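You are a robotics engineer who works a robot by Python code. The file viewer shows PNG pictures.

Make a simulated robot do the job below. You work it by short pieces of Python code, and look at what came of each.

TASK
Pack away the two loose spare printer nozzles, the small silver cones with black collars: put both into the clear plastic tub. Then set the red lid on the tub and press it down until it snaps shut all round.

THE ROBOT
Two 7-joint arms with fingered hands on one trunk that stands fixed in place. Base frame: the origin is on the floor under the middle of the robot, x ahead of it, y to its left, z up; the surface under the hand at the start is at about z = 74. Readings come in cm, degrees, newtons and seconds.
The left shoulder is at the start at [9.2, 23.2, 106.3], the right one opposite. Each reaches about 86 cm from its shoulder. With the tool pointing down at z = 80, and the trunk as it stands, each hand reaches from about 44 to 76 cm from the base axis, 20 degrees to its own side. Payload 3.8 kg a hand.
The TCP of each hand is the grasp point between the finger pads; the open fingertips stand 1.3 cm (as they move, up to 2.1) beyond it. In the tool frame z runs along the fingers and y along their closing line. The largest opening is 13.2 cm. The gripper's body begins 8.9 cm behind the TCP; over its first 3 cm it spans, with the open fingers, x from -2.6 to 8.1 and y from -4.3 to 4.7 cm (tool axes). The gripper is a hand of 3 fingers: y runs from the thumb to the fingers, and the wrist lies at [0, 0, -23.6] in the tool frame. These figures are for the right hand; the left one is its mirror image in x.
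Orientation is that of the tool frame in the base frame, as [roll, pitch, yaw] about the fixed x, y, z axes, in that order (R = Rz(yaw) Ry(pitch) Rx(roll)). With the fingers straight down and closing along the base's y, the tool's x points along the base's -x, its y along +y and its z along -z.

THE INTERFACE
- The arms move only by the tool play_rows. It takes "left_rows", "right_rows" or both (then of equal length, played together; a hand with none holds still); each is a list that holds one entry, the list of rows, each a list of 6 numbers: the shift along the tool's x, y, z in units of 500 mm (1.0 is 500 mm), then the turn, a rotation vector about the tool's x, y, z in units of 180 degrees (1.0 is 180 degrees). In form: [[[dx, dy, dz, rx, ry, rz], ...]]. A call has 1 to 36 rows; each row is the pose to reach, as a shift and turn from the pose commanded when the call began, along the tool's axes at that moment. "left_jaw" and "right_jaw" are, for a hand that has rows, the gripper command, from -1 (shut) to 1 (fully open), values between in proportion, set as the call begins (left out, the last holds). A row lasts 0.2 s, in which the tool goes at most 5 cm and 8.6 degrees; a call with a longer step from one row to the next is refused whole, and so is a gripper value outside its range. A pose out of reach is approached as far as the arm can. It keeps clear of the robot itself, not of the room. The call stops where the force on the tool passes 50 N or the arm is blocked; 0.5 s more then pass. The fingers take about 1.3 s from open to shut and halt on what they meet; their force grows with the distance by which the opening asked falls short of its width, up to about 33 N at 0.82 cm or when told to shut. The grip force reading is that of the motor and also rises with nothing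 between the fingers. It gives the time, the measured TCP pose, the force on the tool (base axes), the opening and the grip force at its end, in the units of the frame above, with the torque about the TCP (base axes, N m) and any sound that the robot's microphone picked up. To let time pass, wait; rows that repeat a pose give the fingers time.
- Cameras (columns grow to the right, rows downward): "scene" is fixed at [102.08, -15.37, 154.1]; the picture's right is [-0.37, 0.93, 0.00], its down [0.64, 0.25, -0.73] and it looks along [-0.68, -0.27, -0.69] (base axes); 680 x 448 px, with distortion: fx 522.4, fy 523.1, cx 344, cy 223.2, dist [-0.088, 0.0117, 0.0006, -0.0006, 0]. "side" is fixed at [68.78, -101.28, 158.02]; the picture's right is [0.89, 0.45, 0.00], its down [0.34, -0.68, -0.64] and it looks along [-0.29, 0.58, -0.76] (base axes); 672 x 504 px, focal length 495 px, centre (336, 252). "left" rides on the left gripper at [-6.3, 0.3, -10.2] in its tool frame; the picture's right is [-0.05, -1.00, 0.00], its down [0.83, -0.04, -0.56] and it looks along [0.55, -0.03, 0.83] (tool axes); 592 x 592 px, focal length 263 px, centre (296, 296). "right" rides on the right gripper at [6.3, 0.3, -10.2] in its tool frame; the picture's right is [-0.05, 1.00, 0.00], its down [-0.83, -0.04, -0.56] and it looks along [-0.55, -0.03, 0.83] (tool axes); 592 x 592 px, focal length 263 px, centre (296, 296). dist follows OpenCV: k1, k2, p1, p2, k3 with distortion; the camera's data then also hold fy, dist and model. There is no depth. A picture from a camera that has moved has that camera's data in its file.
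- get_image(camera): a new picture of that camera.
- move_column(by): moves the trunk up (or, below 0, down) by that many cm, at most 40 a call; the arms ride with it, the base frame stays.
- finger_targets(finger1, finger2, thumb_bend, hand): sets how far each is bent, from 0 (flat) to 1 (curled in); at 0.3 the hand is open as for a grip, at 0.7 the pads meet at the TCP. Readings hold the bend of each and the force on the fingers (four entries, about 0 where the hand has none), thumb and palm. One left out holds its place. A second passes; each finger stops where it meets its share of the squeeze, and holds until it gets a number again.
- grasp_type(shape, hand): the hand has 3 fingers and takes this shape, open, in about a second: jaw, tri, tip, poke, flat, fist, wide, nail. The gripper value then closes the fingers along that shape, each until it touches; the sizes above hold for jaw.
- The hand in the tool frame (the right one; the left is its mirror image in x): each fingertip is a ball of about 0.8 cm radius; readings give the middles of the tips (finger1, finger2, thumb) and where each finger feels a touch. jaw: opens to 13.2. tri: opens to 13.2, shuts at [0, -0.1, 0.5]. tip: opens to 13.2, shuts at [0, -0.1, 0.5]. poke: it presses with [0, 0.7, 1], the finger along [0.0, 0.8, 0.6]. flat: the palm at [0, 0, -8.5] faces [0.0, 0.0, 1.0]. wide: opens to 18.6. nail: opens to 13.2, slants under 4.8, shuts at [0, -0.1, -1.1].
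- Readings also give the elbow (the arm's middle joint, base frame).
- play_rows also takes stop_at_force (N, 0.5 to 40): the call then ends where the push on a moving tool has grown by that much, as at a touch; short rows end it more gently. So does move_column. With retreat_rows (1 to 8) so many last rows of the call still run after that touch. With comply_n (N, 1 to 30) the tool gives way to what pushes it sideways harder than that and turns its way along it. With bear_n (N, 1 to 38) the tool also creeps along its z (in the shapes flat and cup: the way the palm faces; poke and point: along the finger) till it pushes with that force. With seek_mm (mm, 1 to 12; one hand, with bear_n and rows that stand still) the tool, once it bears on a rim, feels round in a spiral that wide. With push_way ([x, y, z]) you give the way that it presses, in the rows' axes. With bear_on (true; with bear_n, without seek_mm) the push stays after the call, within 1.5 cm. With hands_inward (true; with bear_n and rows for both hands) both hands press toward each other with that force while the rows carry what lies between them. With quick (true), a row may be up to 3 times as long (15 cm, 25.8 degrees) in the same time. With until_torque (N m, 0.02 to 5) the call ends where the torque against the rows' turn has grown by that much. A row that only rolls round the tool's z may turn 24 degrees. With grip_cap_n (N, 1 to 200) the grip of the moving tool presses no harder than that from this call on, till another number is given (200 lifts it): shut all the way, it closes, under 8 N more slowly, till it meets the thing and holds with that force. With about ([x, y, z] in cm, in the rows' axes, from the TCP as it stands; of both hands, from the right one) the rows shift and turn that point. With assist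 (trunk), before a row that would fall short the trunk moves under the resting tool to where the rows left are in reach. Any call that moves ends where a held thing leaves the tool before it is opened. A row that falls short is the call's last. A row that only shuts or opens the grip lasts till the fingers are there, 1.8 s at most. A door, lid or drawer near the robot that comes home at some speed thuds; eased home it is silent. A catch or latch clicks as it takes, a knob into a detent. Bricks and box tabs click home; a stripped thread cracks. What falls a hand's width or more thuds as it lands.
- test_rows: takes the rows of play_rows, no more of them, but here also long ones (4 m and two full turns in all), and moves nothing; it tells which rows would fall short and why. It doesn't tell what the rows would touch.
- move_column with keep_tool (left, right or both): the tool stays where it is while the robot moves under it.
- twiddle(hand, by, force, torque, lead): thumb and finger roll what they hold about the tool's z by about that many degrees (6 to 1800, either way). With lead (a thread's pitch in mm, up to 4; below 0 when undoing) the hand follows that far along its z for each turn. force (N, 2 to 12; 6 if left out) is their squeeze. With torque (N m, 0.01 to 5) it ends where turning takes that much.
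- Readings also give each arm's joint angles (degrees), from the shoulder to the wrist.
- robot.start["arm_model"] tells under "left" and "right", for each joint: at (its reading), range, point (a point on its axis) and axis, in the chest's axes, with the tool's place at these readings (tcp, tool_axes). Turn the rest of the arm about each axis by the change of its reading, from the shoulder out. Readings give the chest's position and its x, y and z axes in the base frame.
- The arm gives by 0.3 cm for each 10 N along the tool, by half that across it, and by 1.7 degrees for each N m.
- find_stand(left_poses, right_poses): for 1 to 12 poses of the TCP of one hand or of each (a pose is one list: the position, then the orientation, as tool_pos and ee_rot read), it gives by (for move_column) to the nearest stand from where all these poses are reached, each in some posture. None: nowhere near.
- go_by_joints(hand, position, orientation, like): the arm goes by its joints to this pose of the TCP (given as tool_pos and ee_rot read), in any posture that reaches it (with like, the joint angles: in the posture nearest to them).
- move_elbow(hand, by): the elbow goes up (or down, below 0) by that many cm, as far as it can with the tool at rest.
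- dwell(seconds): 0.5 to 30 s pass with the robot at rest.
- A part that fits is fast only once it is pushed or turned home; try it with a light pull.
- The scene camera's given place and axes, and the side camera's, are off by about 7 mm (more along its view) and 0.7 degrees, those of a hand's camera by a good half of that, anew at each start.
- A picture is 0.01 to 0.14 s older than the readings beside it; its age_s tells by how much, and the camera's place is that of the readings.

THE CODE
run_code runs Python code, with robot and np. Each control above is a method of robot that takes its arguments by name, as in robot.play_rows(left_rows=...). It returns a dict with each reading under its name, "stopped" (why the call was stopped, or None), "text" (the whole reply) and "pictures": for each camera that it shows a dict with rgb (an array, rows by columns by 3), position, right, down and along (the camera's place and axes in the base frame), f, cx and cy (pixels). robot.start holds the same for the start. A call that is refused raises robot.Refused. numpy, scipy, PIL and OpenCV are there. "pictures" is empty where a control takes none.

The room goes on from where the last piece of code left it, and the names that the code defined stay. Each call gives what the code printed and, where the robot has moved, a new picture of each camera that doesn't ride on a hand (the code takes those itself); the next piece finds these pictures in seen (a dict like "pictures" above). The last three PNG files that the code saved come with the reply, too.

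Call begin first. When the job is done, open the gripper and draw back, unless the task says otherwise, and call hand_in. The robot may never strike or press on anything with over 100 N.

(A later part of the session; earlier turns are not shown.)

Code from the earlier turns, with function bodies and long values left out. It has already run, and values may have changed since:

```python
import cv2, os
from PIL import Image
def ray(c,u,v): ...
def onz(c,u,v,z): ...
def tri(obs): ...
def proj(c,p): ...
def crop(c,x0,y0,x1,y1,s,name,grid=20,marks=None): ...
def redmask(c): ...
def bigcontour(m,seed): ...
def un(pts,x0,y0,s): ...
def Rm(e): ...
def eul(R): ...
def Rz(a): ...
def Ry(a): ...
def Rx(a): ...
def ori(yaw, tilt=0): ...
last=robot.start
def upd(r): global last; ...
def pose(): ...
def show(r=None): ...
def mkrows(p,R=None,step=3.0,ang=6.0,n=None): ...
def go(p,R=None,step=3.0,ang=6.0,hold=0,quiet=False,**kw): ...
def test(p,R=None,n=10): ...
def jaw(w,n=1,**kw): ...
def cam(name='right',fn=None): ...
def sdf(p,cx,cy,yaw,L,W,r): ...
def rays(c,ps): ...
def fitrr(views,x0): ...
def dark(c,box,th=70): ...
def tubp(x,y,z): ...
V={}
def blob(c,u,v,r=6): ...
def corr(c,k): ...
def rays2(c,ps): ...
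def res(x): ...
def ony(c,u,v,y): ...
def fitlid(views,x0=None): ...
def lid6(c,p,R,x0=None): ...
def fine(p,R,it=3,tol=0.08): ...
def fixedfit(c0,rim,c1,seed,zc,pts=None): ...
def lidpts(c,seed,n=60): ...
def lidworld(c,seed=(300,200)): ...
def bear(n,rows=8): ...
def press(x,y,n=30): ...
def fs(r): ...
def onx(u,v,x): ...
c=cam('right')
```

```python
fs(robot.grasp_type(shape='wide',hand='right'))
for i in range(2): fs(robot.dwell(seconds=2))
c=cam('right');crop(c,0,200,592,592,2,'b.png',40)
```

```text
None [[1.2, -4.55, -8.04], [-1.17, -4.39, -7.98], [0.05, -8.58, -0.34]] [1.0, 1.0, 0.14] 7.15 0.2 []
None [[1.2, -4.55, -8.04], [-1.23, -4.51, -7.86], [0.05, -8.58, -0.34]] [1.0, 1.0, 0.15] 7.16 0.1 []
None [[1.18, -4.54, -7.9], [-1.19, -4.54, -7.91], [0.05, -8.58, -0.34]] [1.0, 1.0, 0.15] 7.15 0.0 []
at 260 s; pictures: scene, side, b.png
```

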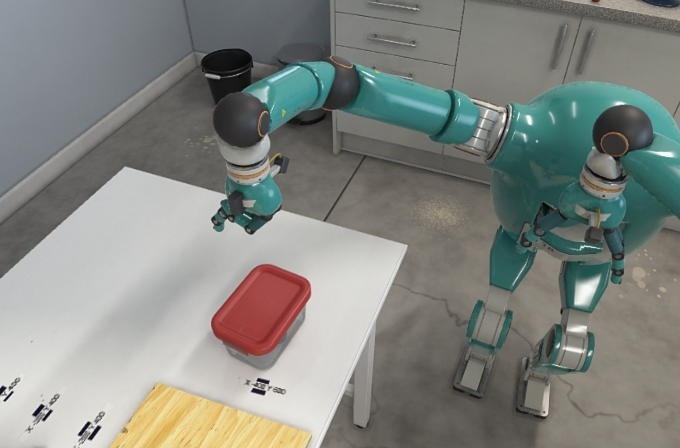

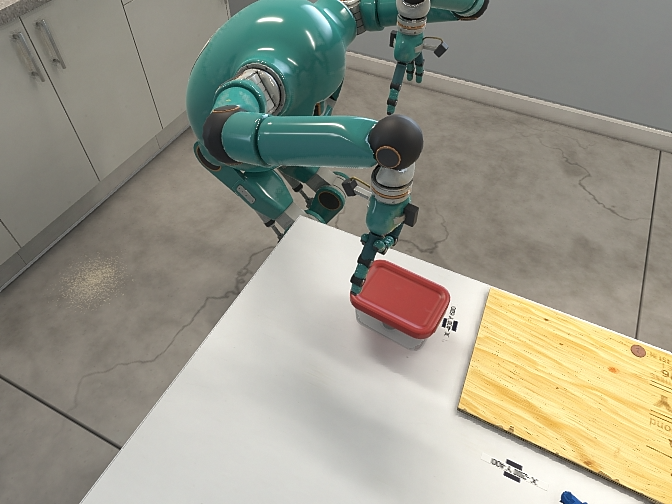

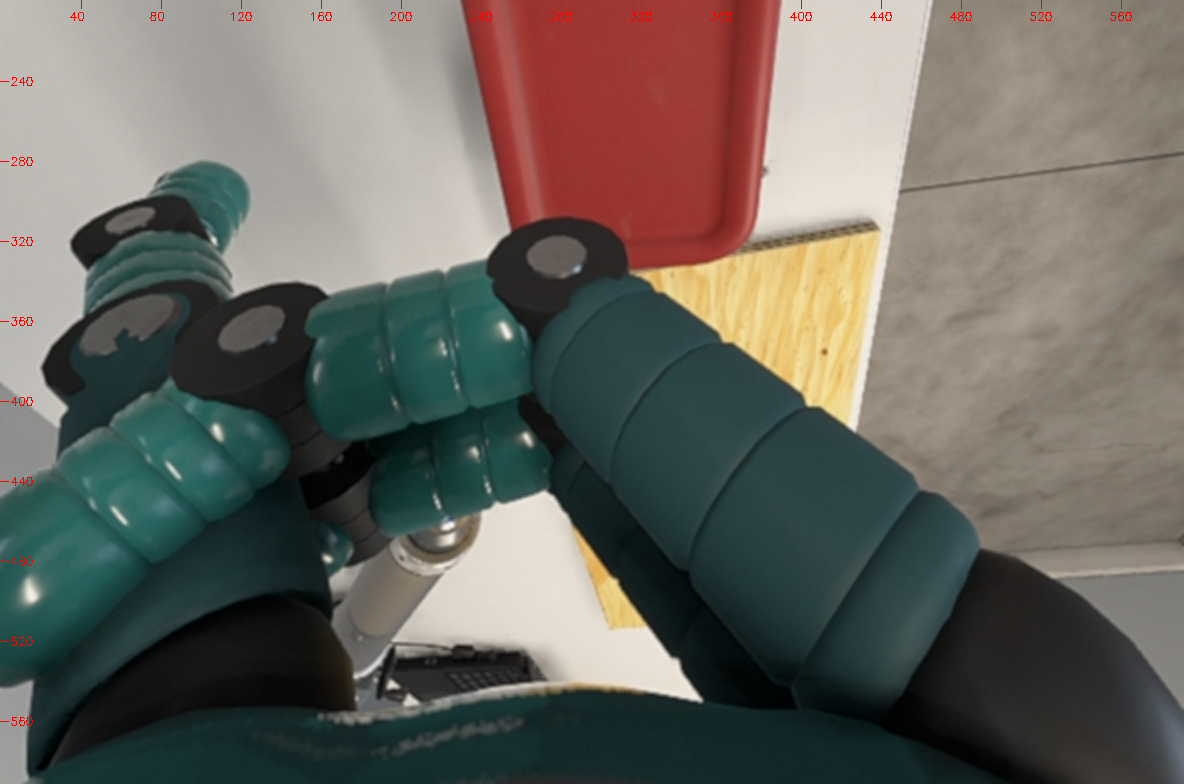

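```python
fs(robot.grasp_type(shape='fist',hand='right'))
fs(robot.finger_targets(hand='right',thumb_bend=0.0))
for i in range(2): fs(robot.dwell(seconds=2))
fs(robot.grasp_type(shape='poke',hand='right'))
fs(robot.dwell(seconds=2))
c=cam('right');crop(c,0,200,592,592,2,'b.png',40)
```

```text
None [[1.19, -3.49, -7.46], [-1.2, -3.54, -7.47], [-0.07, 0.75, -0.41]] [1.0, 1.0, 0.89] 0.02 0.1 []
None [[1.26, -3.64, -8.8], [-1.14, -3.6, -8.9], [0.11, -7.82, 0.23]] [1.0, 1.0, 0.2] 8.5 0.0 []
None [[1.25, -3.68, -8.89], [-1.26, -3.68, -8.98], [-0.1, -9.53, -0.8]] [1.0, 1.0, 0.03] 8.51 0.0 []
None [[1.25, -3.68, -8.89], [-1.26, -3.68, -8.98], [-0.1, -9.53, -0.8]] [1.0, 1.0, 0.03] 8.51 0.0 []
None [[1.26, -1.4, -3.99], [-1.25, -1.42, -4.54], [-0.02, 3.94, -1.94]] [0.95, 0.98, 1.0] 0.0 0.2 []
None [[1.11, -1.23, -3.96], [-1.25, -1.42, -4.54], [0.0, 4.02, -2.02]] [0.94, 0.98, 1.0] 0.0 0.0 []
at 272 s; pictures: scene, side, b.png
```

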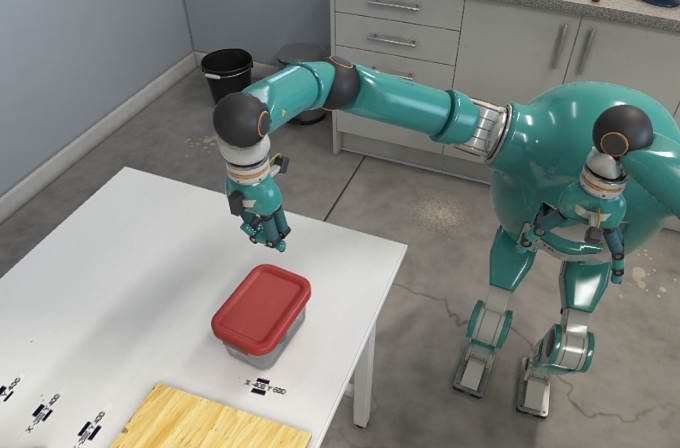

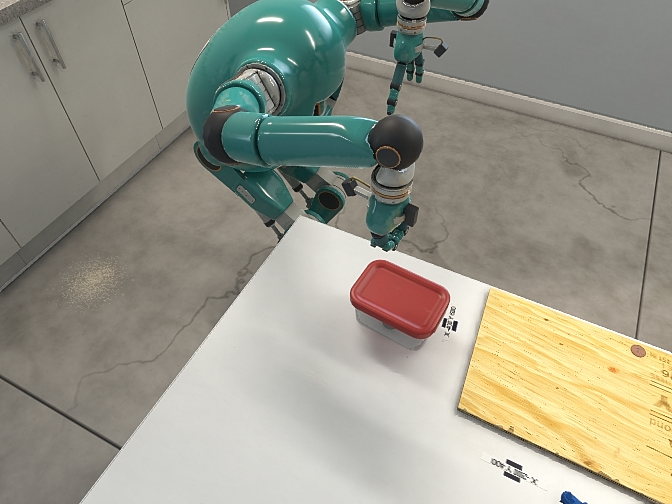

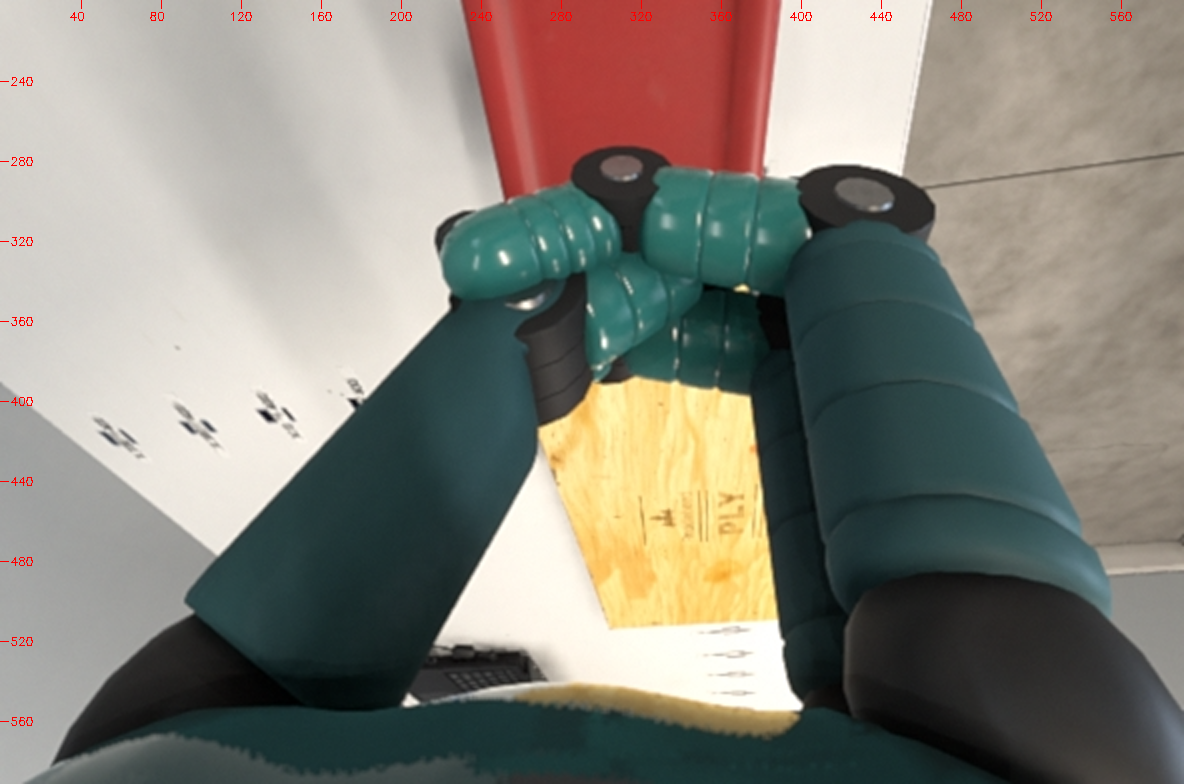

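```python
fs(robot.grasp_type(shape='fist',hand='right'))
fs(robot.dwell(seconds=1))
fs(robot.finger_targets(hand='right',thumb_bend=0.0,finger1=1.0))
for i in range(4): fs(robot.dwell(seconds=2))
c=cam('right');crop(c,0,200,592,592,2,'b.png',40)
```

```text
None [[1.23, -3.69, -7.4], [-1.17, -3.76, -7.71], [0.11, 2.3, -1.26]] [1.0, 1.0, 1.0] 0.0 0.0 []
None [[1.16, -3.73, -7.5], [-1.19, -3.61, -7.88], [0.02, 2.07, -1.47]] [1.0, 1.0, 1.0] 0.0 0.1 []
None [[1.22, -4.15, -6.77], [-1.16, -3.54, -7.95], [0.0, 0.92, 0.34]] [1.0, 1.0, 0.31] 7.3 0.1 []
None [[1.26, -3.99, -6.77], [-1.16, -3.54, -7.95], [0.0, -0.15, 0.99]] [1.0, 1.0, 0.23] 7.3 0.1 []
None [[1.26, -3.99, -6.77], [-1.16, -3.54, -7.95], [0.0, -0.15, 0.99]] [1.0, 1.0, 0.23] 7.3 0.1 []
None [[1.26, -3.99, -6.77], [-1.16, -3.54, -7.95], [0.0, -0.15, 0.99]] [1.0, 1.0, 0.23] 7.3 0.1 []
None [[1.26, -3.99, -6.77], [-1.16, -3.54, -7.95], [0.0, -0.15, 0.99]] [1.0, 1.0, 0.23] 7.3 0.0 []
at 284 s; pictures: scene, side, b.png
```

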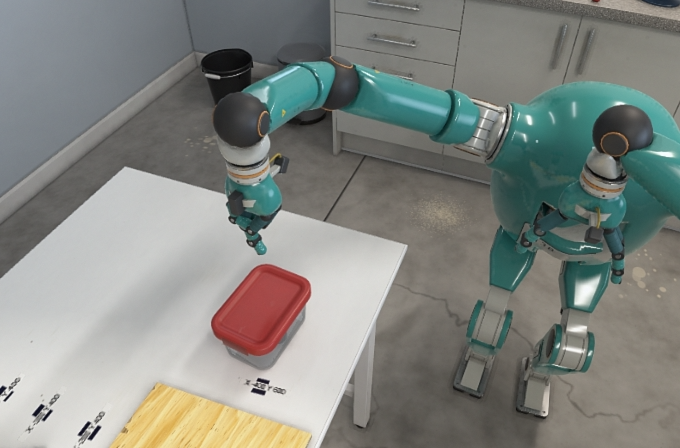

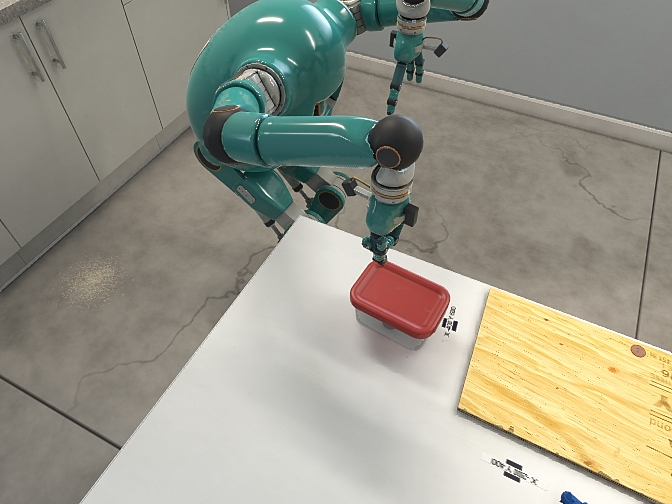

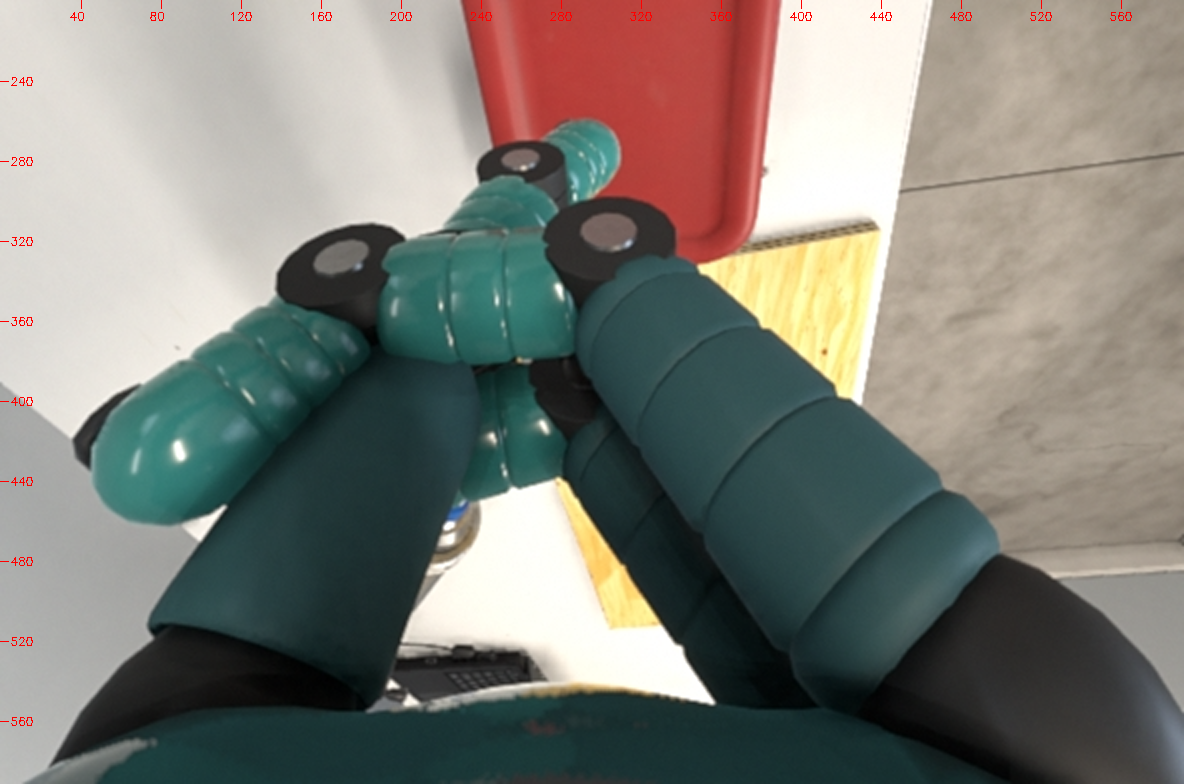

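```python
fs(robot.grasp_type(shape='fist',hand='right'))
fs(robot.finger_targets(hand='right',thumb_bend=0.0))
for i in range(2): fs(robot.dwell(seconds=2))
if last['right_fingertips'][2][1]<-9:
    fs(robot.finger_targets(hand='right',finger1=1.0))
    for i in range(2): fs(robot.dwell(seconds=2))
    fs(robot.finger_targets(hand='right',finger1=0.95))
    for i in range(2): fs(robot.dwell(seconds=2))
c=cam('right');crop(c,0,200,592,592,2,'b.png',40)
```

```text
None [[1.16, -3.43, -7.94], [-1.2, -3.48, -8.01], [-0.03, 1.53, -1.0]] [1.0, 1.0, 1.0] 0.03 0.0 []
None [[1.13, -3.5, -8.39], [-1.16, -3.55, -8.48], [0.0, -3.44, 1.35]] [1.0, 1.0, 0.23] 8.27 0.0 []
None [[1.27, -3.63, -8.97], [-1.15, -3.58, -8.94], [-0.02, -9.3, -0.72]] [1.0, 1.0, 0.01] 8.57 0.1 []
None [[1.27, -3.63, -8.97], [-1.15, -3.58, -8.94], [-0.02, -9.3, -0.72]] [1.0, 1.0, 0.02] 8.57 0.1 []
None [[1.19, -3.9, -8.64], [-1.15, -3.58, -8.94], [-0.03, -9.19, -0.65]] [1.0, 1.0, 0.06] 8.16 0.0 []
None [[1.19, -3.9, -8.64], [-1.15, -3.58, -8.94], [-0.03, -9.19, -0.65]] [1.0, 1.0, 0.06] 8.16 0.1 []
None [[1.19, -3.9, -8.64], [-1.15, -3.58, -8.94], [-0.03, -9.19, -0.65]] [1.0, 1.0, 0.06] 8.16 0.1 []
None [[1.19, -4.1, -8.49], [-1.15, -3.58, -8.94], [-0.03, -9.19, -0.65]] [1.0, 1.0, 0.06] 7.92 0.0 []
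None [[1.19, -4.1, -8.49], [-1.15, -3.58, -8.94], [-0.03, -9.19, -0.65]] [1.0, 1.0, 0.06] 7.91 0.0 []
None [[1.19, -4.1, -8.49], [-1.15, -3.58, -8.94], [-0.03, -9.19, -0.65]] [1.0, 1.0, 0.06] 7.94 0.1 []
at 300 s; pictures: scene, side, b.png
```

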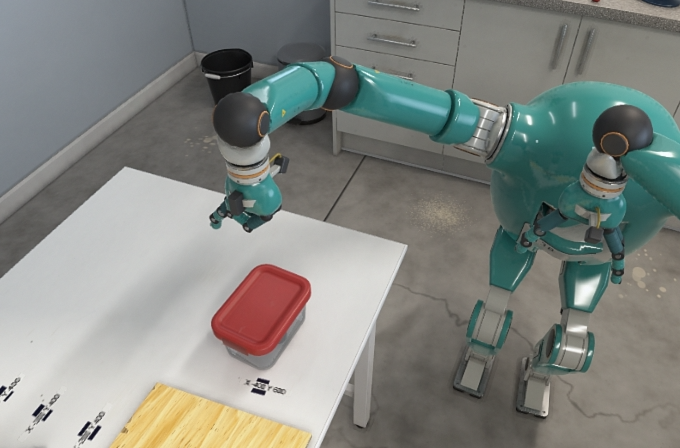

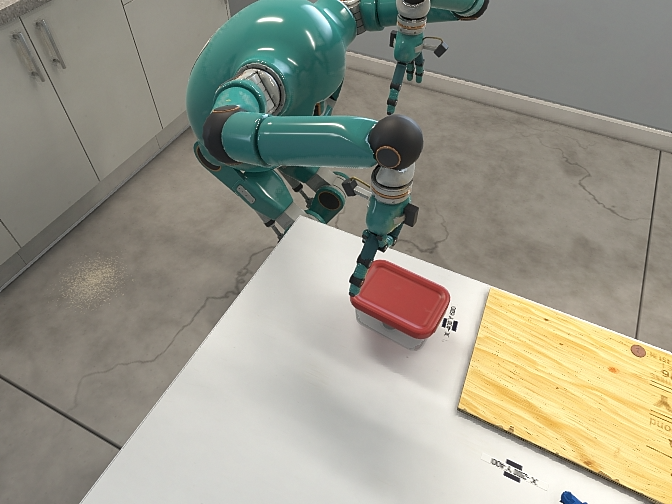

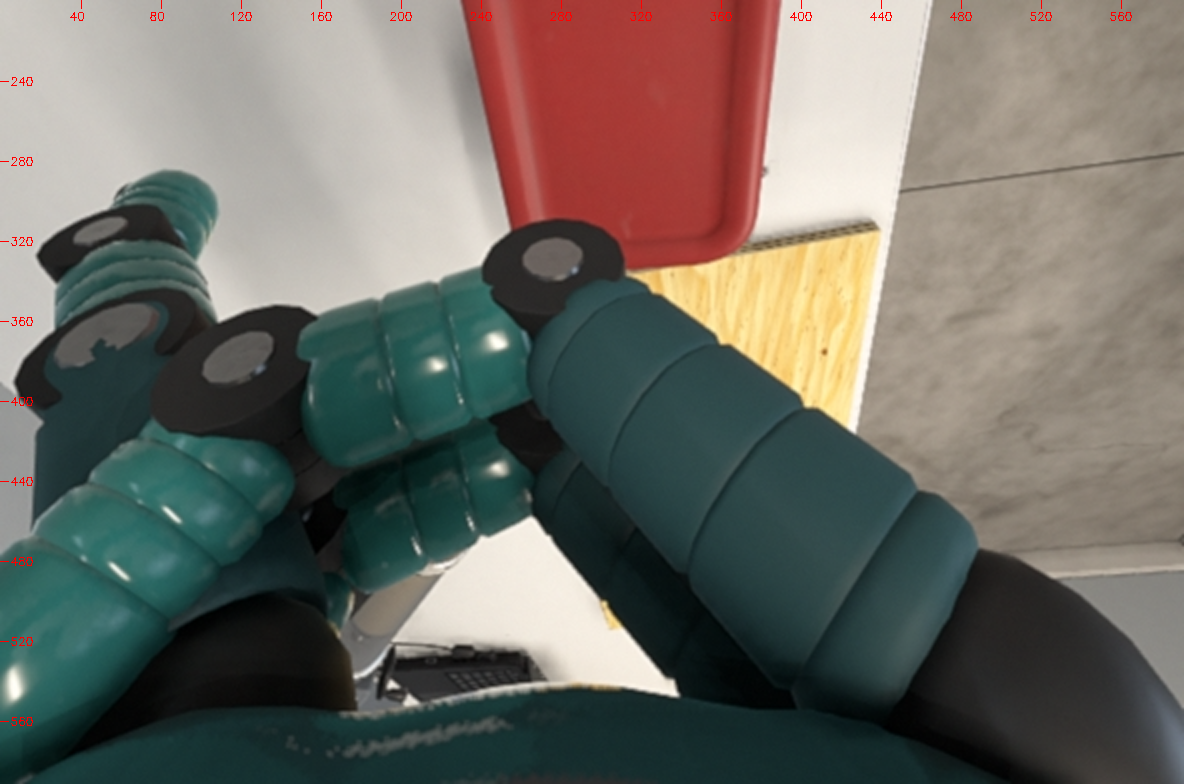

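```python
fs(robot.grasp_type(shape='fist',hand='right'))
fs(robot.dwell(seconds=1))
fs(robot.finger_targets(hand='right',thumb_bend=0.0,finger1=1.0))
for i in range(4): fs(robot.dwell(seconds=2))
c=cam('right');crop(c,0,200,592,592,2,'b.png',40)
```

```text
None [[1.13, -3.45, -8.82], [-1.1, -3.5, -8.92], [0.05, -0.93, 0.02]] [1.0, 1.0, 0.37] 0.02 0.1 []
None [[1.13, -3.45, -8.82], [-1.1, -3.5, -8.92], [-0.02, -0.92, -0.08]] [1.0, 1.0, 0.37] 0.02 0.1 []
None [[1.21, -3.91, -8.59], [-1.18, -3.55, -9.01], [-0.04, -9.02, -0.48]] [1.0, 1.0, 0.11] 8.15 0.0 []
None [[1.21, -3.91, -8.59], [-1.18, -3.55, -9.01], [-0.04, -9.15, -0.51]] [1.0, 1.0, 0.1] 8.15 0.0 []
None [[1.21, -3.91, -8.59], [-1.18, -3.55, -9.01], [-0.04, -9.15, -0.51]] [1.0, 1.0, 0.1] 8.15 0.0 []
None [[1.21, -3.91, -8.59], [-1.18, -3.55, -9.01], [-0.04, -9.15, -0.51]] [1.0, 1.0, 0.1] 8.15 0.1 []
None [[1.21, -3.91, -8.59], [-1.18, -3.55, -9.01], [-0.04, -9.15, -0.51]] [1.0, 1.0, 0.1] 8.15 0.0 []
at 311 s; pictures: scene, side, b.png
```

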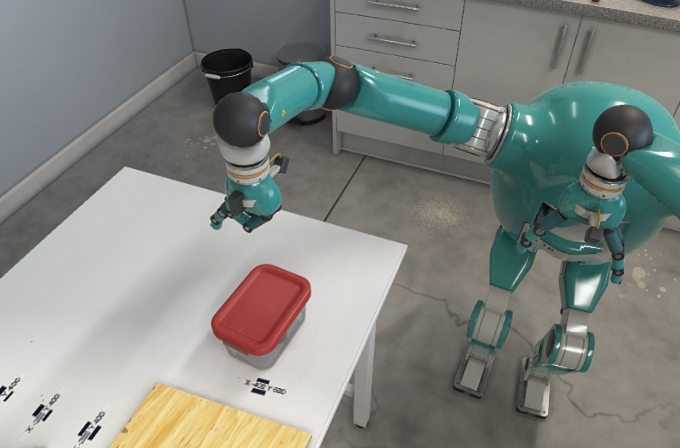

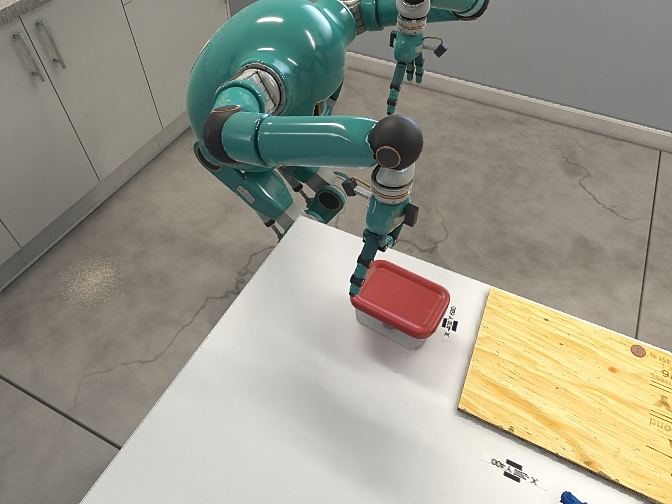

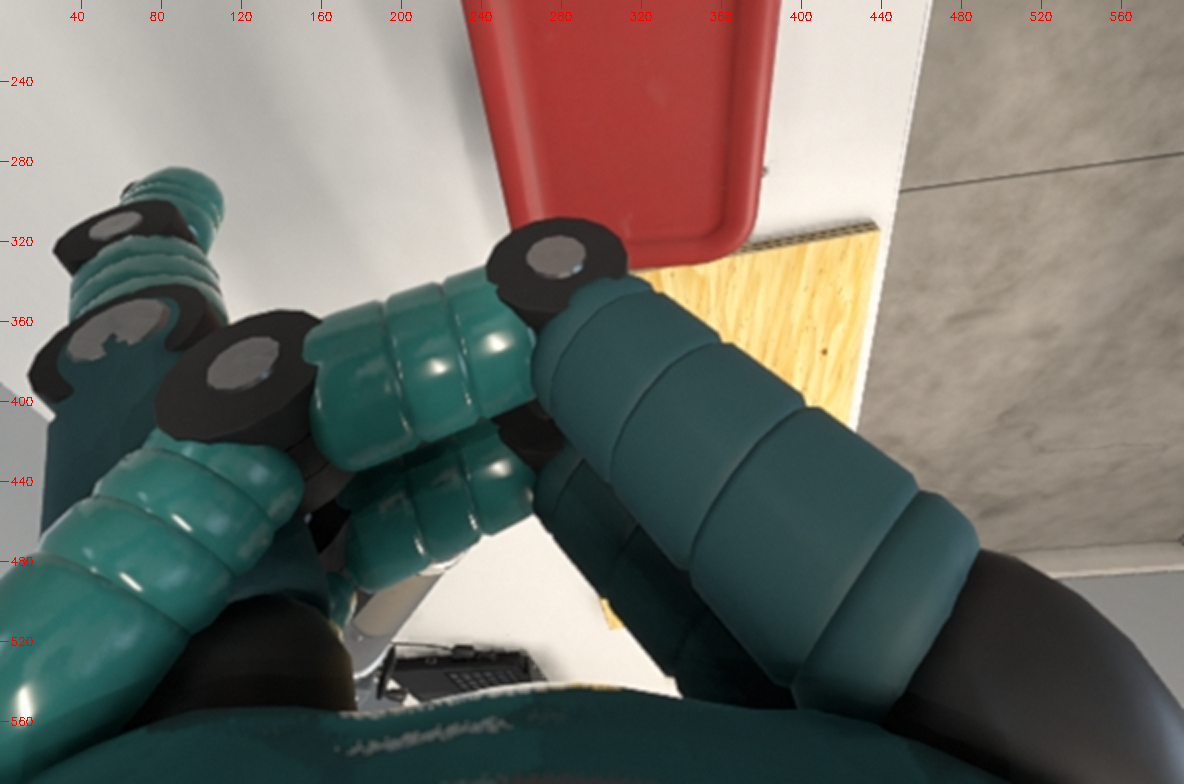

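```python
def free():
    t=last['right_fingertips'];return t[2][1]<-2 and t[0][1]>2 and t[1][1]>2
for sh in ('flat','flat','wide','flat','jaw','nail','wide'):
    print(sh,end=' ');fs(robot.grasp_type(shape=sh,hand='right'));fs(robot.dwell(seconds=2))
    if free(): break
c=cam('right');crop(c,0,200,592,592,2,'b.png',40)
```

```text
flat None [[1.18, -1.52, 0.47], [-1.17, -4.01, -1.35], [0.0, 1.18, 0.64]] [0.77, 0.9, 0.21] 12.6 0.0 []
None [[1.18, -0.54, 0.91], [-1.16, -2.35, 0.17], [0.02, 2.26, 0.17]] [0.73, 0.8, 0.16] 12.6 0.0 []
flat None [[1.18, -0.54, 0.91], [-1.16, -2.35, 0.17], [0.02, 2.26, 0.17]] [0.73, 0.8, 0.16] 12.6 0.0 []
None [[1.18, -0.54, 0.91], [-1.16, -2.35, 0.17], [0.02, 2.26, 0.17]] [0.73, 0.8, 0.16] 12.6 0.0 []
wide None [[1.13, 9.8, -0.92], [-1.26, -1.57, 0.32], [0.01, 2.26, -0.31]] [0.06, 0.78, 0.32] 3.42 0.1 []
None [[1.16, 10.23, -1.24], [-1.22, 10.24, -1.17], [-0.01, -10.17, -1.49]] [0.02, 0.01, 0.0] 18.57 0.1 []
at 320 s; pictures: scene, side, b.png
```

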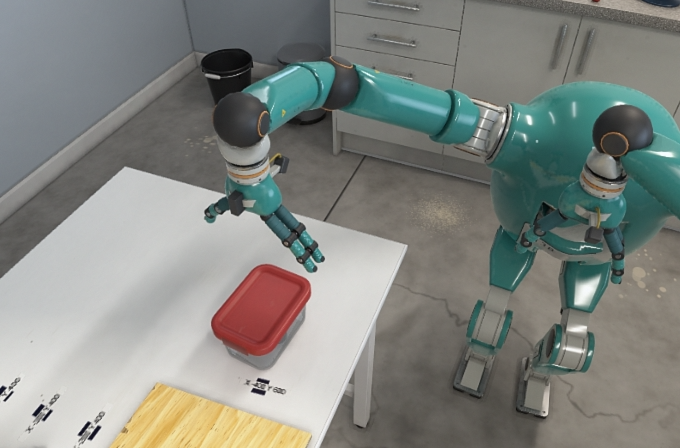

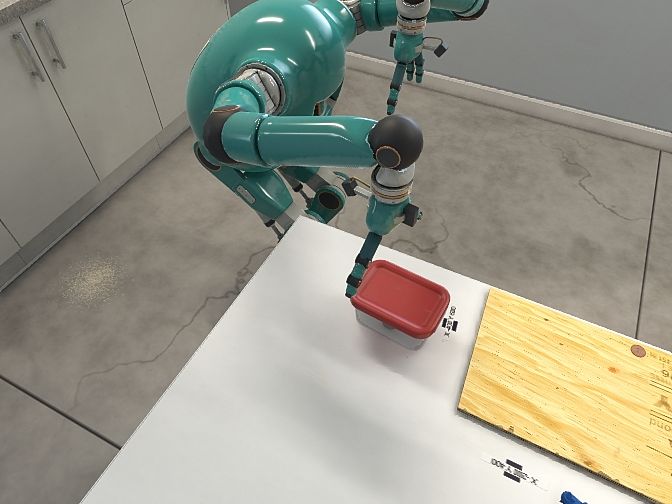

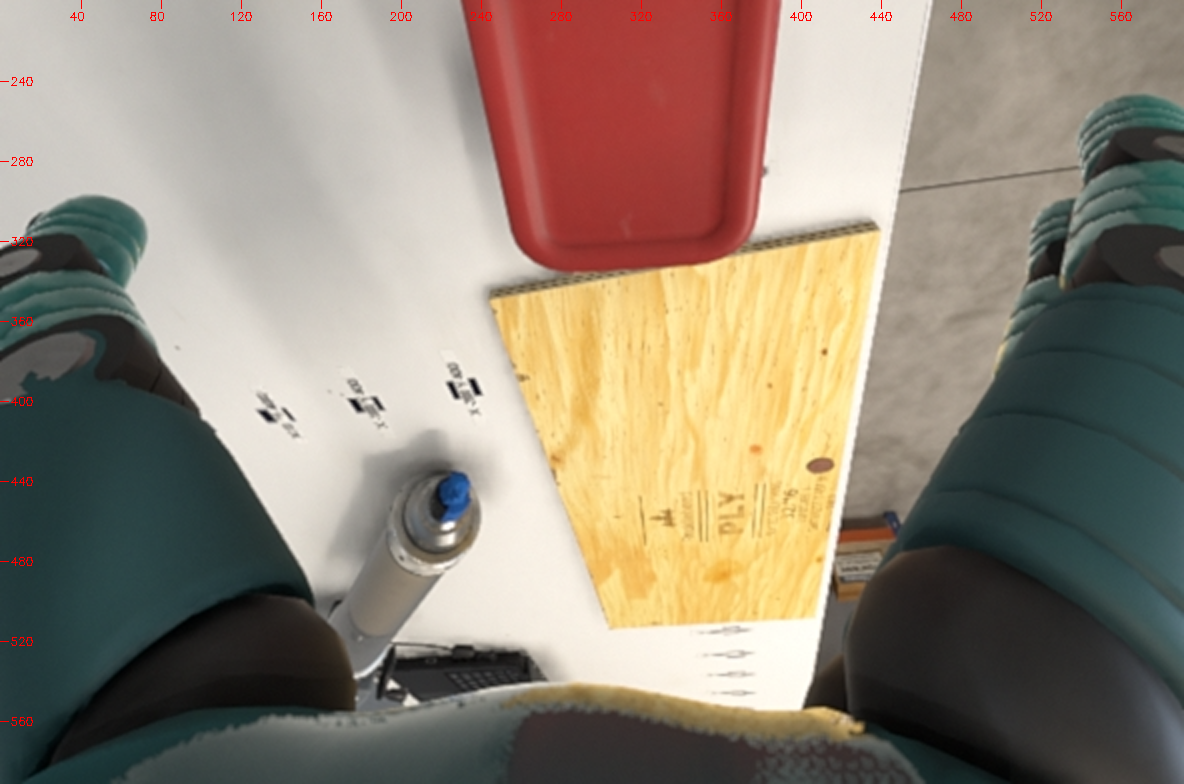

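```python
go([55.8,-49.3,88],ori(-5,0))
upd(robot.dwell(seconds=0.5))
V['q']=cam('right','vq.png');L,e=lidworld(V['q']);print(L,e)
```

```text
{'t': 320.9, 'stopped': None, 'tool_pos': [55.74, -49.02, 87.88], 'ee_rot': [-179.9, -0.3, 174.7], 'wrist_force': [-0.1, 1.7, 0.0], 'moment': [-0.02, 0.03, 0.03], 'width': 18.57, 'grip_force': 0.0, 'finger forces': [0.0, 0.1, 0.0, 0.0, 0.1, 0.0], 'joint angles': [-30.9, 130.7, 70.1, 58.3, -69.0, 97.7, 97.6], 'elbow': [26.7, -47.67, 106.7]}
  > right joints allow a turn about the tool's z of: [70.0, -270.0]
[ 55.98 -48.94  82.5   -0.26  -0.29  -4.95] 0.009326848678749222
at 321 s; pictures: scene, side, vq.png
```

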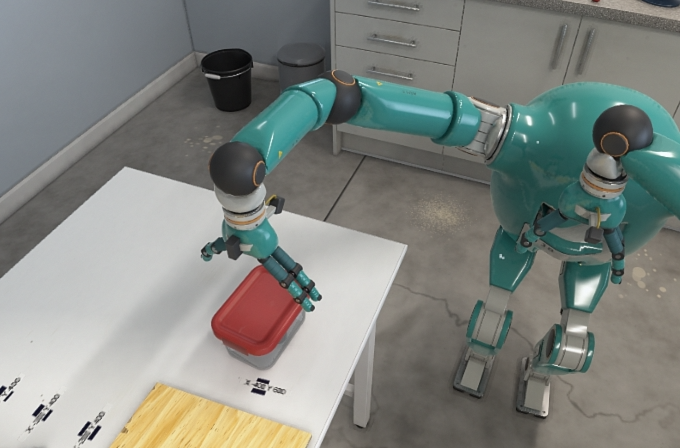

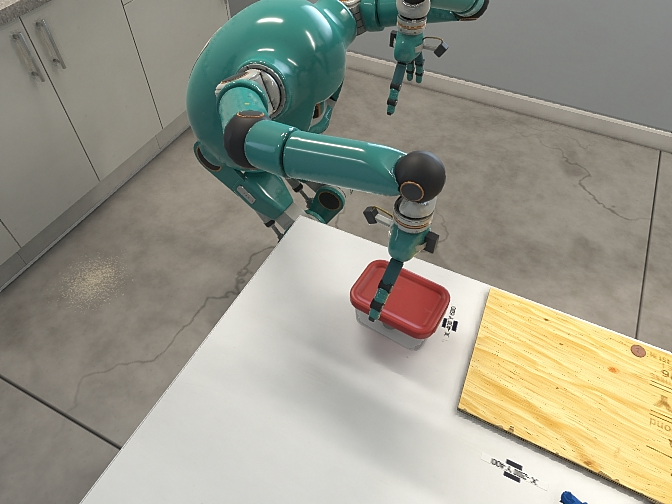

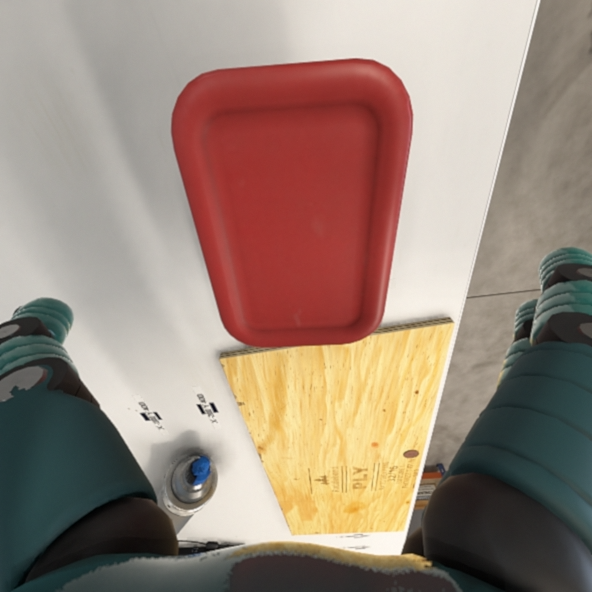

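```python
TC=np.array([L[0],L[1],0]);TY=L[5];Rt=ori(TY,0)
r=upd(robot.play_rows(right_rows=[[[0.]*6]*2],right_jaw=0.55))
upd(robot.dwell(seconds=1))
go(tubp(0,0.05,85),Rt,step=1.5,quiet=True);fine(tubp(0,0.05,85),Rt,it=2)
go(tubp(0,0.05,82.5),Rt,step=0.5,stop_at_force=3)
jaw(0,n=2,grip_cap_n=12);upd(robot.dwell(seconds=1));show()
Sa=cam('scene');Da=cam('side')
p,R=pose()
go(p+[0,0,1.2],R,step=0.2,stop_at_force=8,hold=3)
Sb=cam('scene');Db=cam('side')
def pair(a,b,box,name):
    x0,y0,x1,y1=box
    im=np.hstack([a['rgb'][y0:y1,x0:x1],b['rgb'][y0:y1,x0:x1]])
    Image.fromarray(cv2.resize(im,None,fx=5,fy=5,interpolation=cv2.INTER_CUBIC)).save(name)
pair(Sa,Sb,(200,255,325,395),'a.png');pair(Da,Db,(340,245,465,365),'b.png')
```

```text
{'t': 325.9, 'stopped': None, 'tool_pos': [56.09, -48.91, 84.86], 'ee_rot': [179.9, -0.1, 175.2], 'wrist_force': [0.2, 0.2, -0.6], 'moment': [0.02, 0.0, 0.0], 'width': 14.02, 'grip_force': 0.1, 'finger forces': [0.0, 0.0, 0.0, 0.1, 0.0, 0.0], 'joint angles': [-33.2, 130.1, 68.4, 61.5, -68.0, 92.9, 98.5], 'elbow': [26.28, -48.1, 106.0]}
  > right joints allow a turn about the tool's z of: [70.0, -270.0]
{'t': 327.5, 'stopped': None, 'tool_pos': [56.04, -48.91, 82.34], 'ee_rot': [-179.6, -0.1, 174.8], 'wrist_force': [-0.9, -0.2, 1.0], 'moment': [-0.01, -0.02, -0.04], 'width': 14.02, 'grip_force': 0.0, 'finger forces': [0.1, 0.0, 0.1, 0.0, 0.0, 0.0], 'joint angles': [-35.0, 129.4, 66.9, 64.1, -67.7, 89.1, 99.7], 'elbow': [26.11, -48.4, 105.3]}
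  > right joints allow a turn about the tool's z of: [70.0, -270.0]
{'t': 329.2, 'stopped': None, 'tool_pos': [56.0, -48.95, 82.36], 'ee_rot': [-179.6, -0.1, 174.8], 'wrist_force': [0.3, -1.1, -0.3], 'moment': [0.01, -0.02, 0.03], 'width': 11.58, 'grip_force': 12.2, 'finger forces': [5.3, 5.2, 0.1, 0.1, 10.9, 0.1], 'joint angles': [-35.0, 129.3, 66.9, 64.2, -67.7, 89.1, 99.6], 'elbow': [26.01, -48.24, 105.76]}
  > right joints allow a turn about the tool's z of: [70.0, -270.0]
{'t': 330.2, 'stopped': None, 'tool_pos': [56.0, -48.95, 82.37], 'ee_rot': [-179.6, -0.2, 174.9], 'wrist_force': [-0.1, -0.8, -0.2], 'moment': [-0.05, 0.01, 0.01], 'width': 11.54, 'grip_force': 12.4, 'finger forces': [5.5, 5.8, 0.0, 0.0, 12.0, 0.0], 'joint angles': [-35.0, 129.3, 66.9, 64.2, -67.7, 89.1, 99.6], 'elbow': [26.01, -48.24, 105.76]}
{'t': 332.4, 'stopped': None, 'tool_pos': [55.83, -48.86, 83.52], 'ee_rot': [-179.6, -0.2, 174.9], 'wrist_force': [0.2, 0.5, -2.5], 'moment': [0.01, 0.0, 0.01], 'width': 11.54, 'grip_force': 12.3, 'finger forces': [5.8, 6.1, 0.0, 0.1, 11.7, 0.0], 'joint angles': [-33.5, 129.5, 66.9, 63.5, -67.8, 90.8, 99.5], 'elbow': [26.03, -48.33, 105.83]}
  > right joints allow a turn about the tool's z of: [70.0, -270.0]
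at 332 s; pictures: scene, side, a.png, b.png
```

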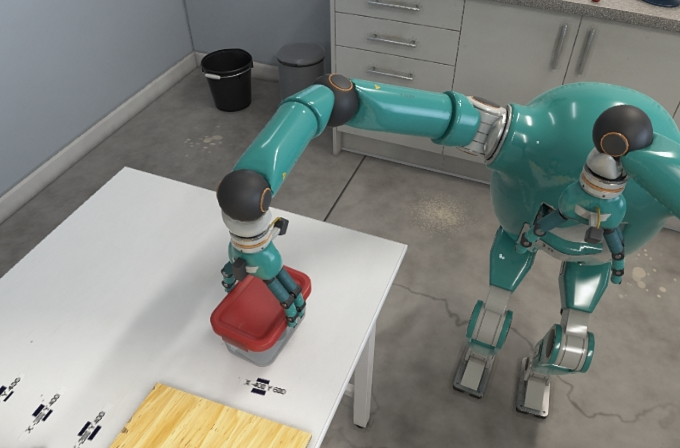

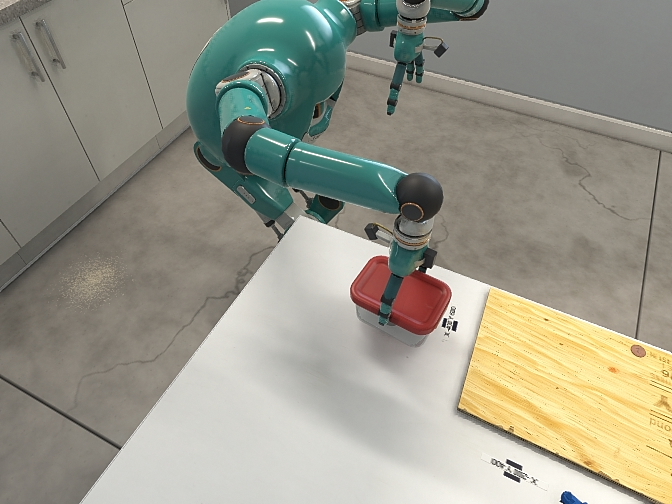

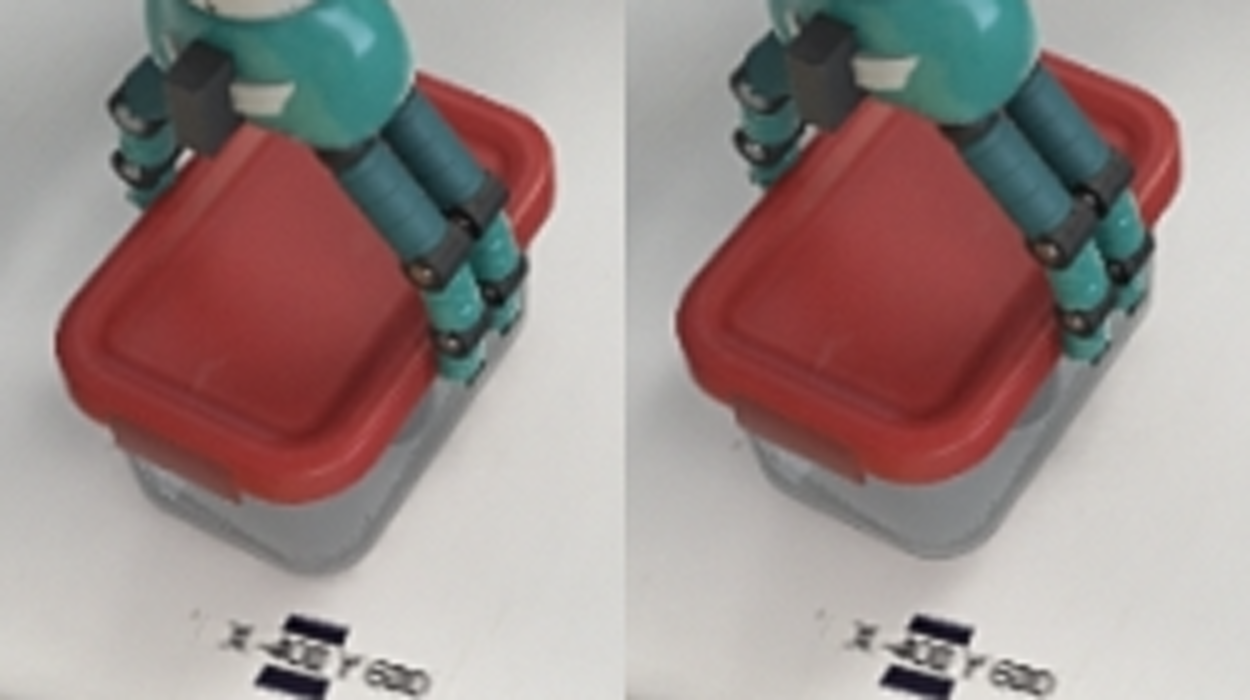

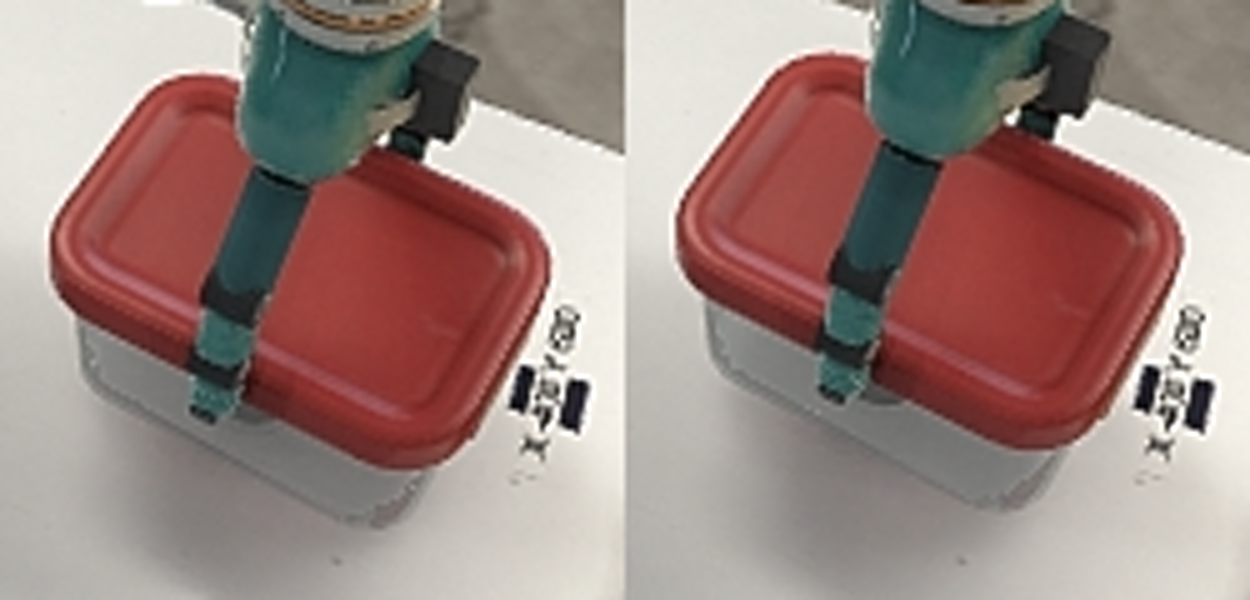

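```python
TC=np.array([55.45,-48.15,0]);TY=-6.9;Rt=ori(TY,0)
go(tubp(0,0.05,83.5),Rt,step=0.4,ang=1,quiet=True)
r=go(tubp(0,0.05,81.9),Rt,step=0.15,stop_at_force=4)
r=upd(robot.play_rows(right_rows=[[[0.]*6]*2],right_jaw=0.55));show(r)
upd(robot.dwell(seconds=0.5))
p,R=pose()
go(p+[0,0,5.5],R,step=1.2,stop_at_force=4)
upd(robot.dwell(seconds=0.5))
V['r']=cam('right','vr.png');L,e=lidworld(V['r']);print(L,e)
```

```text
{'t': 336.1, 'stopped': "stopped in row 11 (right hand): the force on the tool changed by as much as was asked; the commanded pose now lies on the row's line, as far along as the tool got", 'tool_pos': [55.51, -48.14, 82.47], 'ee_rot': [-179.9, 0.0, 173.1], 'wrist_force': [0.0, -0.2, 0.0], 'moment': [-0.08, 0.03, -0.03], 'width': 11.53, 'grip_force': 12.3, 'finger forces': [5.7, 6.0, 0.0, 0.0, 11.8, 0.0], 'joint angles': [-33.4, 128.3, 65.9, 67.4, -67.5, 88.6, 103.4], 'elbow': [25.61, -48.61, 105.74]}
  > right joints allow a turn about the tool's z of: [70.0, -270.0]
  > stopped in row 11 (right hand): the force on the tool changed by as much as was asked; the commanded pose now lies on the row's line, as far along as the tool got
{'t': 341.5, 'stopped': None, 'tool_pos': [55.52, -48.13, 82.45], 'ee_rot': [179.9, 0.0, 173.0], 'wrist_force': [0.8, 0.7, 0.1], 'moment': [-0.04, 0.01, -0.04], 'width': 13.88, 'grip_force': 0.1, 'finger forces': [0.0, 0.0, 0.0, 0.0, 0.0, 0.0], 'joint angles': [-33.4, 128.3, 65.9, 67.3, -67.4, 88.5, 103.3], 'elbow': [25.61, -48.61, 105.74]}
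  > right joints allow a turn about the tool's z of: [70.0, -270.0]
{'t': 344.7, 'stopped': None, 'tool_pos': [55.37, -48.02, 87.86], 'ee_rot': [179.9, 0.0, 173.0], 'wrist_force': [0.4, 0.4, 1.1], 'moment': [0.01, 0.01, 0.01], 'width': 13.88, 'grip_force': 0.1, 'finger forces': [0.0, 0.0, 0.0, 0.1, 0.1, 0.0], 'joint angles': [-27.2, 129.9, 66.0, 62.3, -67.4, 96.2, 101.7], 'elbow': [25.81, -47.98, 107.3]}
  > right joints allow a turn about the tool's z of: [70.0, -270.0]
[ 55.43 -48.13  82.61  -0.15  -0.28  -6.55] 0.009107014100777633
at 345 s; pictures: scene, side, vr.png
```

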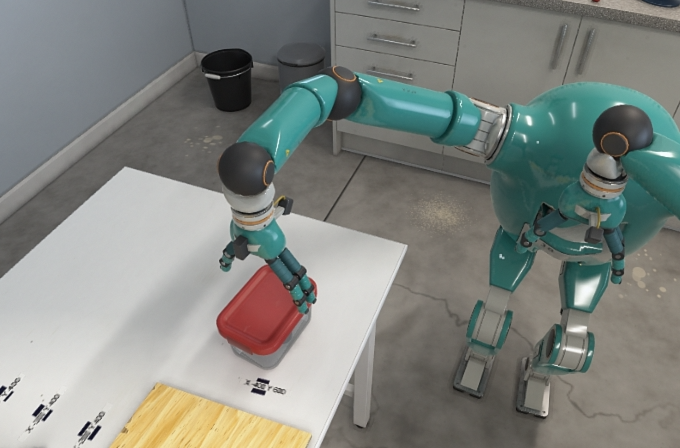

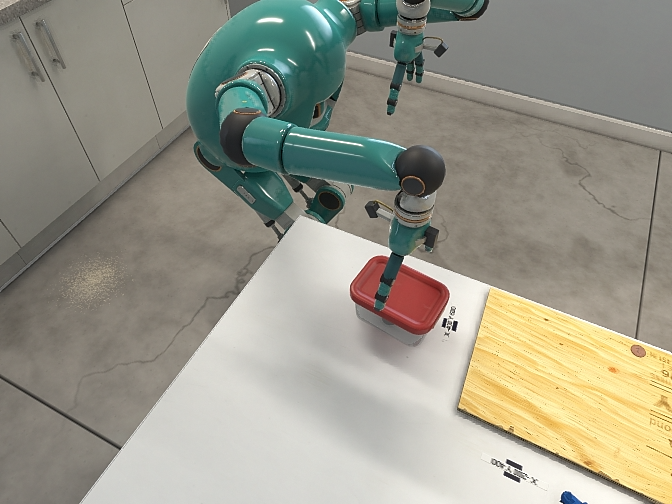

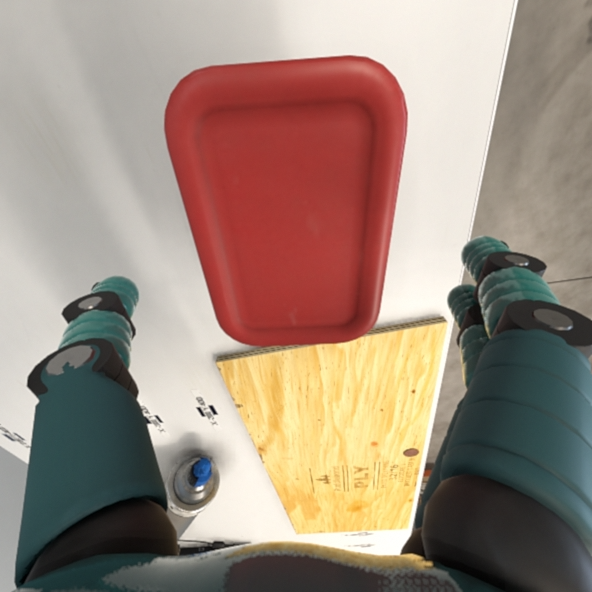

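```python
TC=np.array([L[0],L[1],0]);TY=L[5];Rt=ori(TY,0)
fs(robot.grasp_type(shape='jaw',hand='right'))
jaw(5.2,n=2,grip_cap_n=200);upd(robot.dwell(seconds=0.5));print(last['right_fingertips'])
def press2(x,n=30):
    go(tubp(x,0,85.5),Rt,step=2,quiet=True,stop_at_force=4)
    r=go(tubp(x,0,83.0),Rt,step=0.2,stop_at_force=3,quiet=True)
    z0=r['right_tool_pos'][2];h=[l for l in r['text'].split('\n') if 'heard' in l]
    r=upd(robot.play_rows(right_rows=[[[0.]*6]*14],bear_n=n))
    print(x,'touch',z0,'->',r['right_tool_pos'],r['right_wrist_force'],r['right_finger forces'],r['right_fingertips'],r['stopped'],h,[l for l in r['text'].split('\n') if 'heard' in l])
    p,R=pose();r=go([p[0],p[1],86.5],Rt,step=0.7,quiet=True);print([l for l in r['text'].split('\n') if 'heard' in l])
press2(4.3);press2(-4.3)
go(tubp(0,0,88),Rt,right_jaw=1.0,hold=4);upd(robot.dwell(seconds=1))
V['s']=cam('right','vs.png');print(lidworld(V['s']))
```

```text
None [[1.19, 7.36, 0.51], [-1.28, 7.35, 0.46], [0.04, -7.47, 0.52]] [0.29, 0.3, 0.25] 13.21 0.1 []
{'t': 348.6, 'stopped': None, 'tool_pos': [55.36, -48.02, 87.87], 'ee_rot': [179.9, 0.0, 173.0], 'wrist_force': [-0.9, 0.3, 0.4], 'moment': [0.03, -0.03, 0.04], 'width': 5.13, 'grip_force': 0.0, 'finger forces': [0.0, 0.0, 0.0, 0.0, 0.0, 0.1], 'joint angles': [-27.2, 129.9, 66.0, 62.3, -67.4, 96.2, 101.7], 'elbow': [25.81, -47.98, 107.3]}
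  > right joints allow a turn about the tool's z of: [70.0, -270.0]
[[1.23, 3.37, 0.5], [-1.2, 3.41, 0.46], [-0.03, -3.56, 0.36]]
4.3 touch 83.91 -> [59.58, -48.48, 84.02] [-1.1, -3.6, 29.8] [9.5, 9.5, 0.0, 0.1, 10.6, 0.0] [[1.23, 3.37, 0.5], [-1.2, 3.41, 0.46], [-0.03, -3.56, 0.36]] None [] []
[]
-4.3 touch 83.96 -> [51.03, -47.58, 83.93] [-3.8, -4.2, 30.3] [12.6, 5.3, 0.0, 0.1, 12.7, 0.0] [[1.21, 3.45, 0.52], [-1.23, 3.43, 0.49], [-0.03, -3.56, 0.36]] None [] []
[]
{'t': 370.8, 'stopped': None, 'tool_pos': [55.31, -48.29, 88.03], 'ee_rot': [-179.8, -0.2, 173.4], 'wrist_force': [0.9, -0.6, -0.2], 'moment': [-0.03, 0.01, 0.0], 'width': 13.13, 'grip_force': 0.0, 'finger forces': [0.1, 0.0, 0.0, 0.1, 0.0, 0.1], 'joint angles': [-22.4, 131.0, 58.2, 62.0, -64.3, 94.8, 100.2], 'elbow': [25.84, -47.37, 108.06]}
  > right joints allow a turn about the tool's z of: [70.0, -270.0]
(array([ 55.55, -48.16,  82.5 ,  -0.13,  -0.21,  -7.14]), np.float64(0.011884351729567033))
at 372 s; pictures: scene, side, vs.png
```

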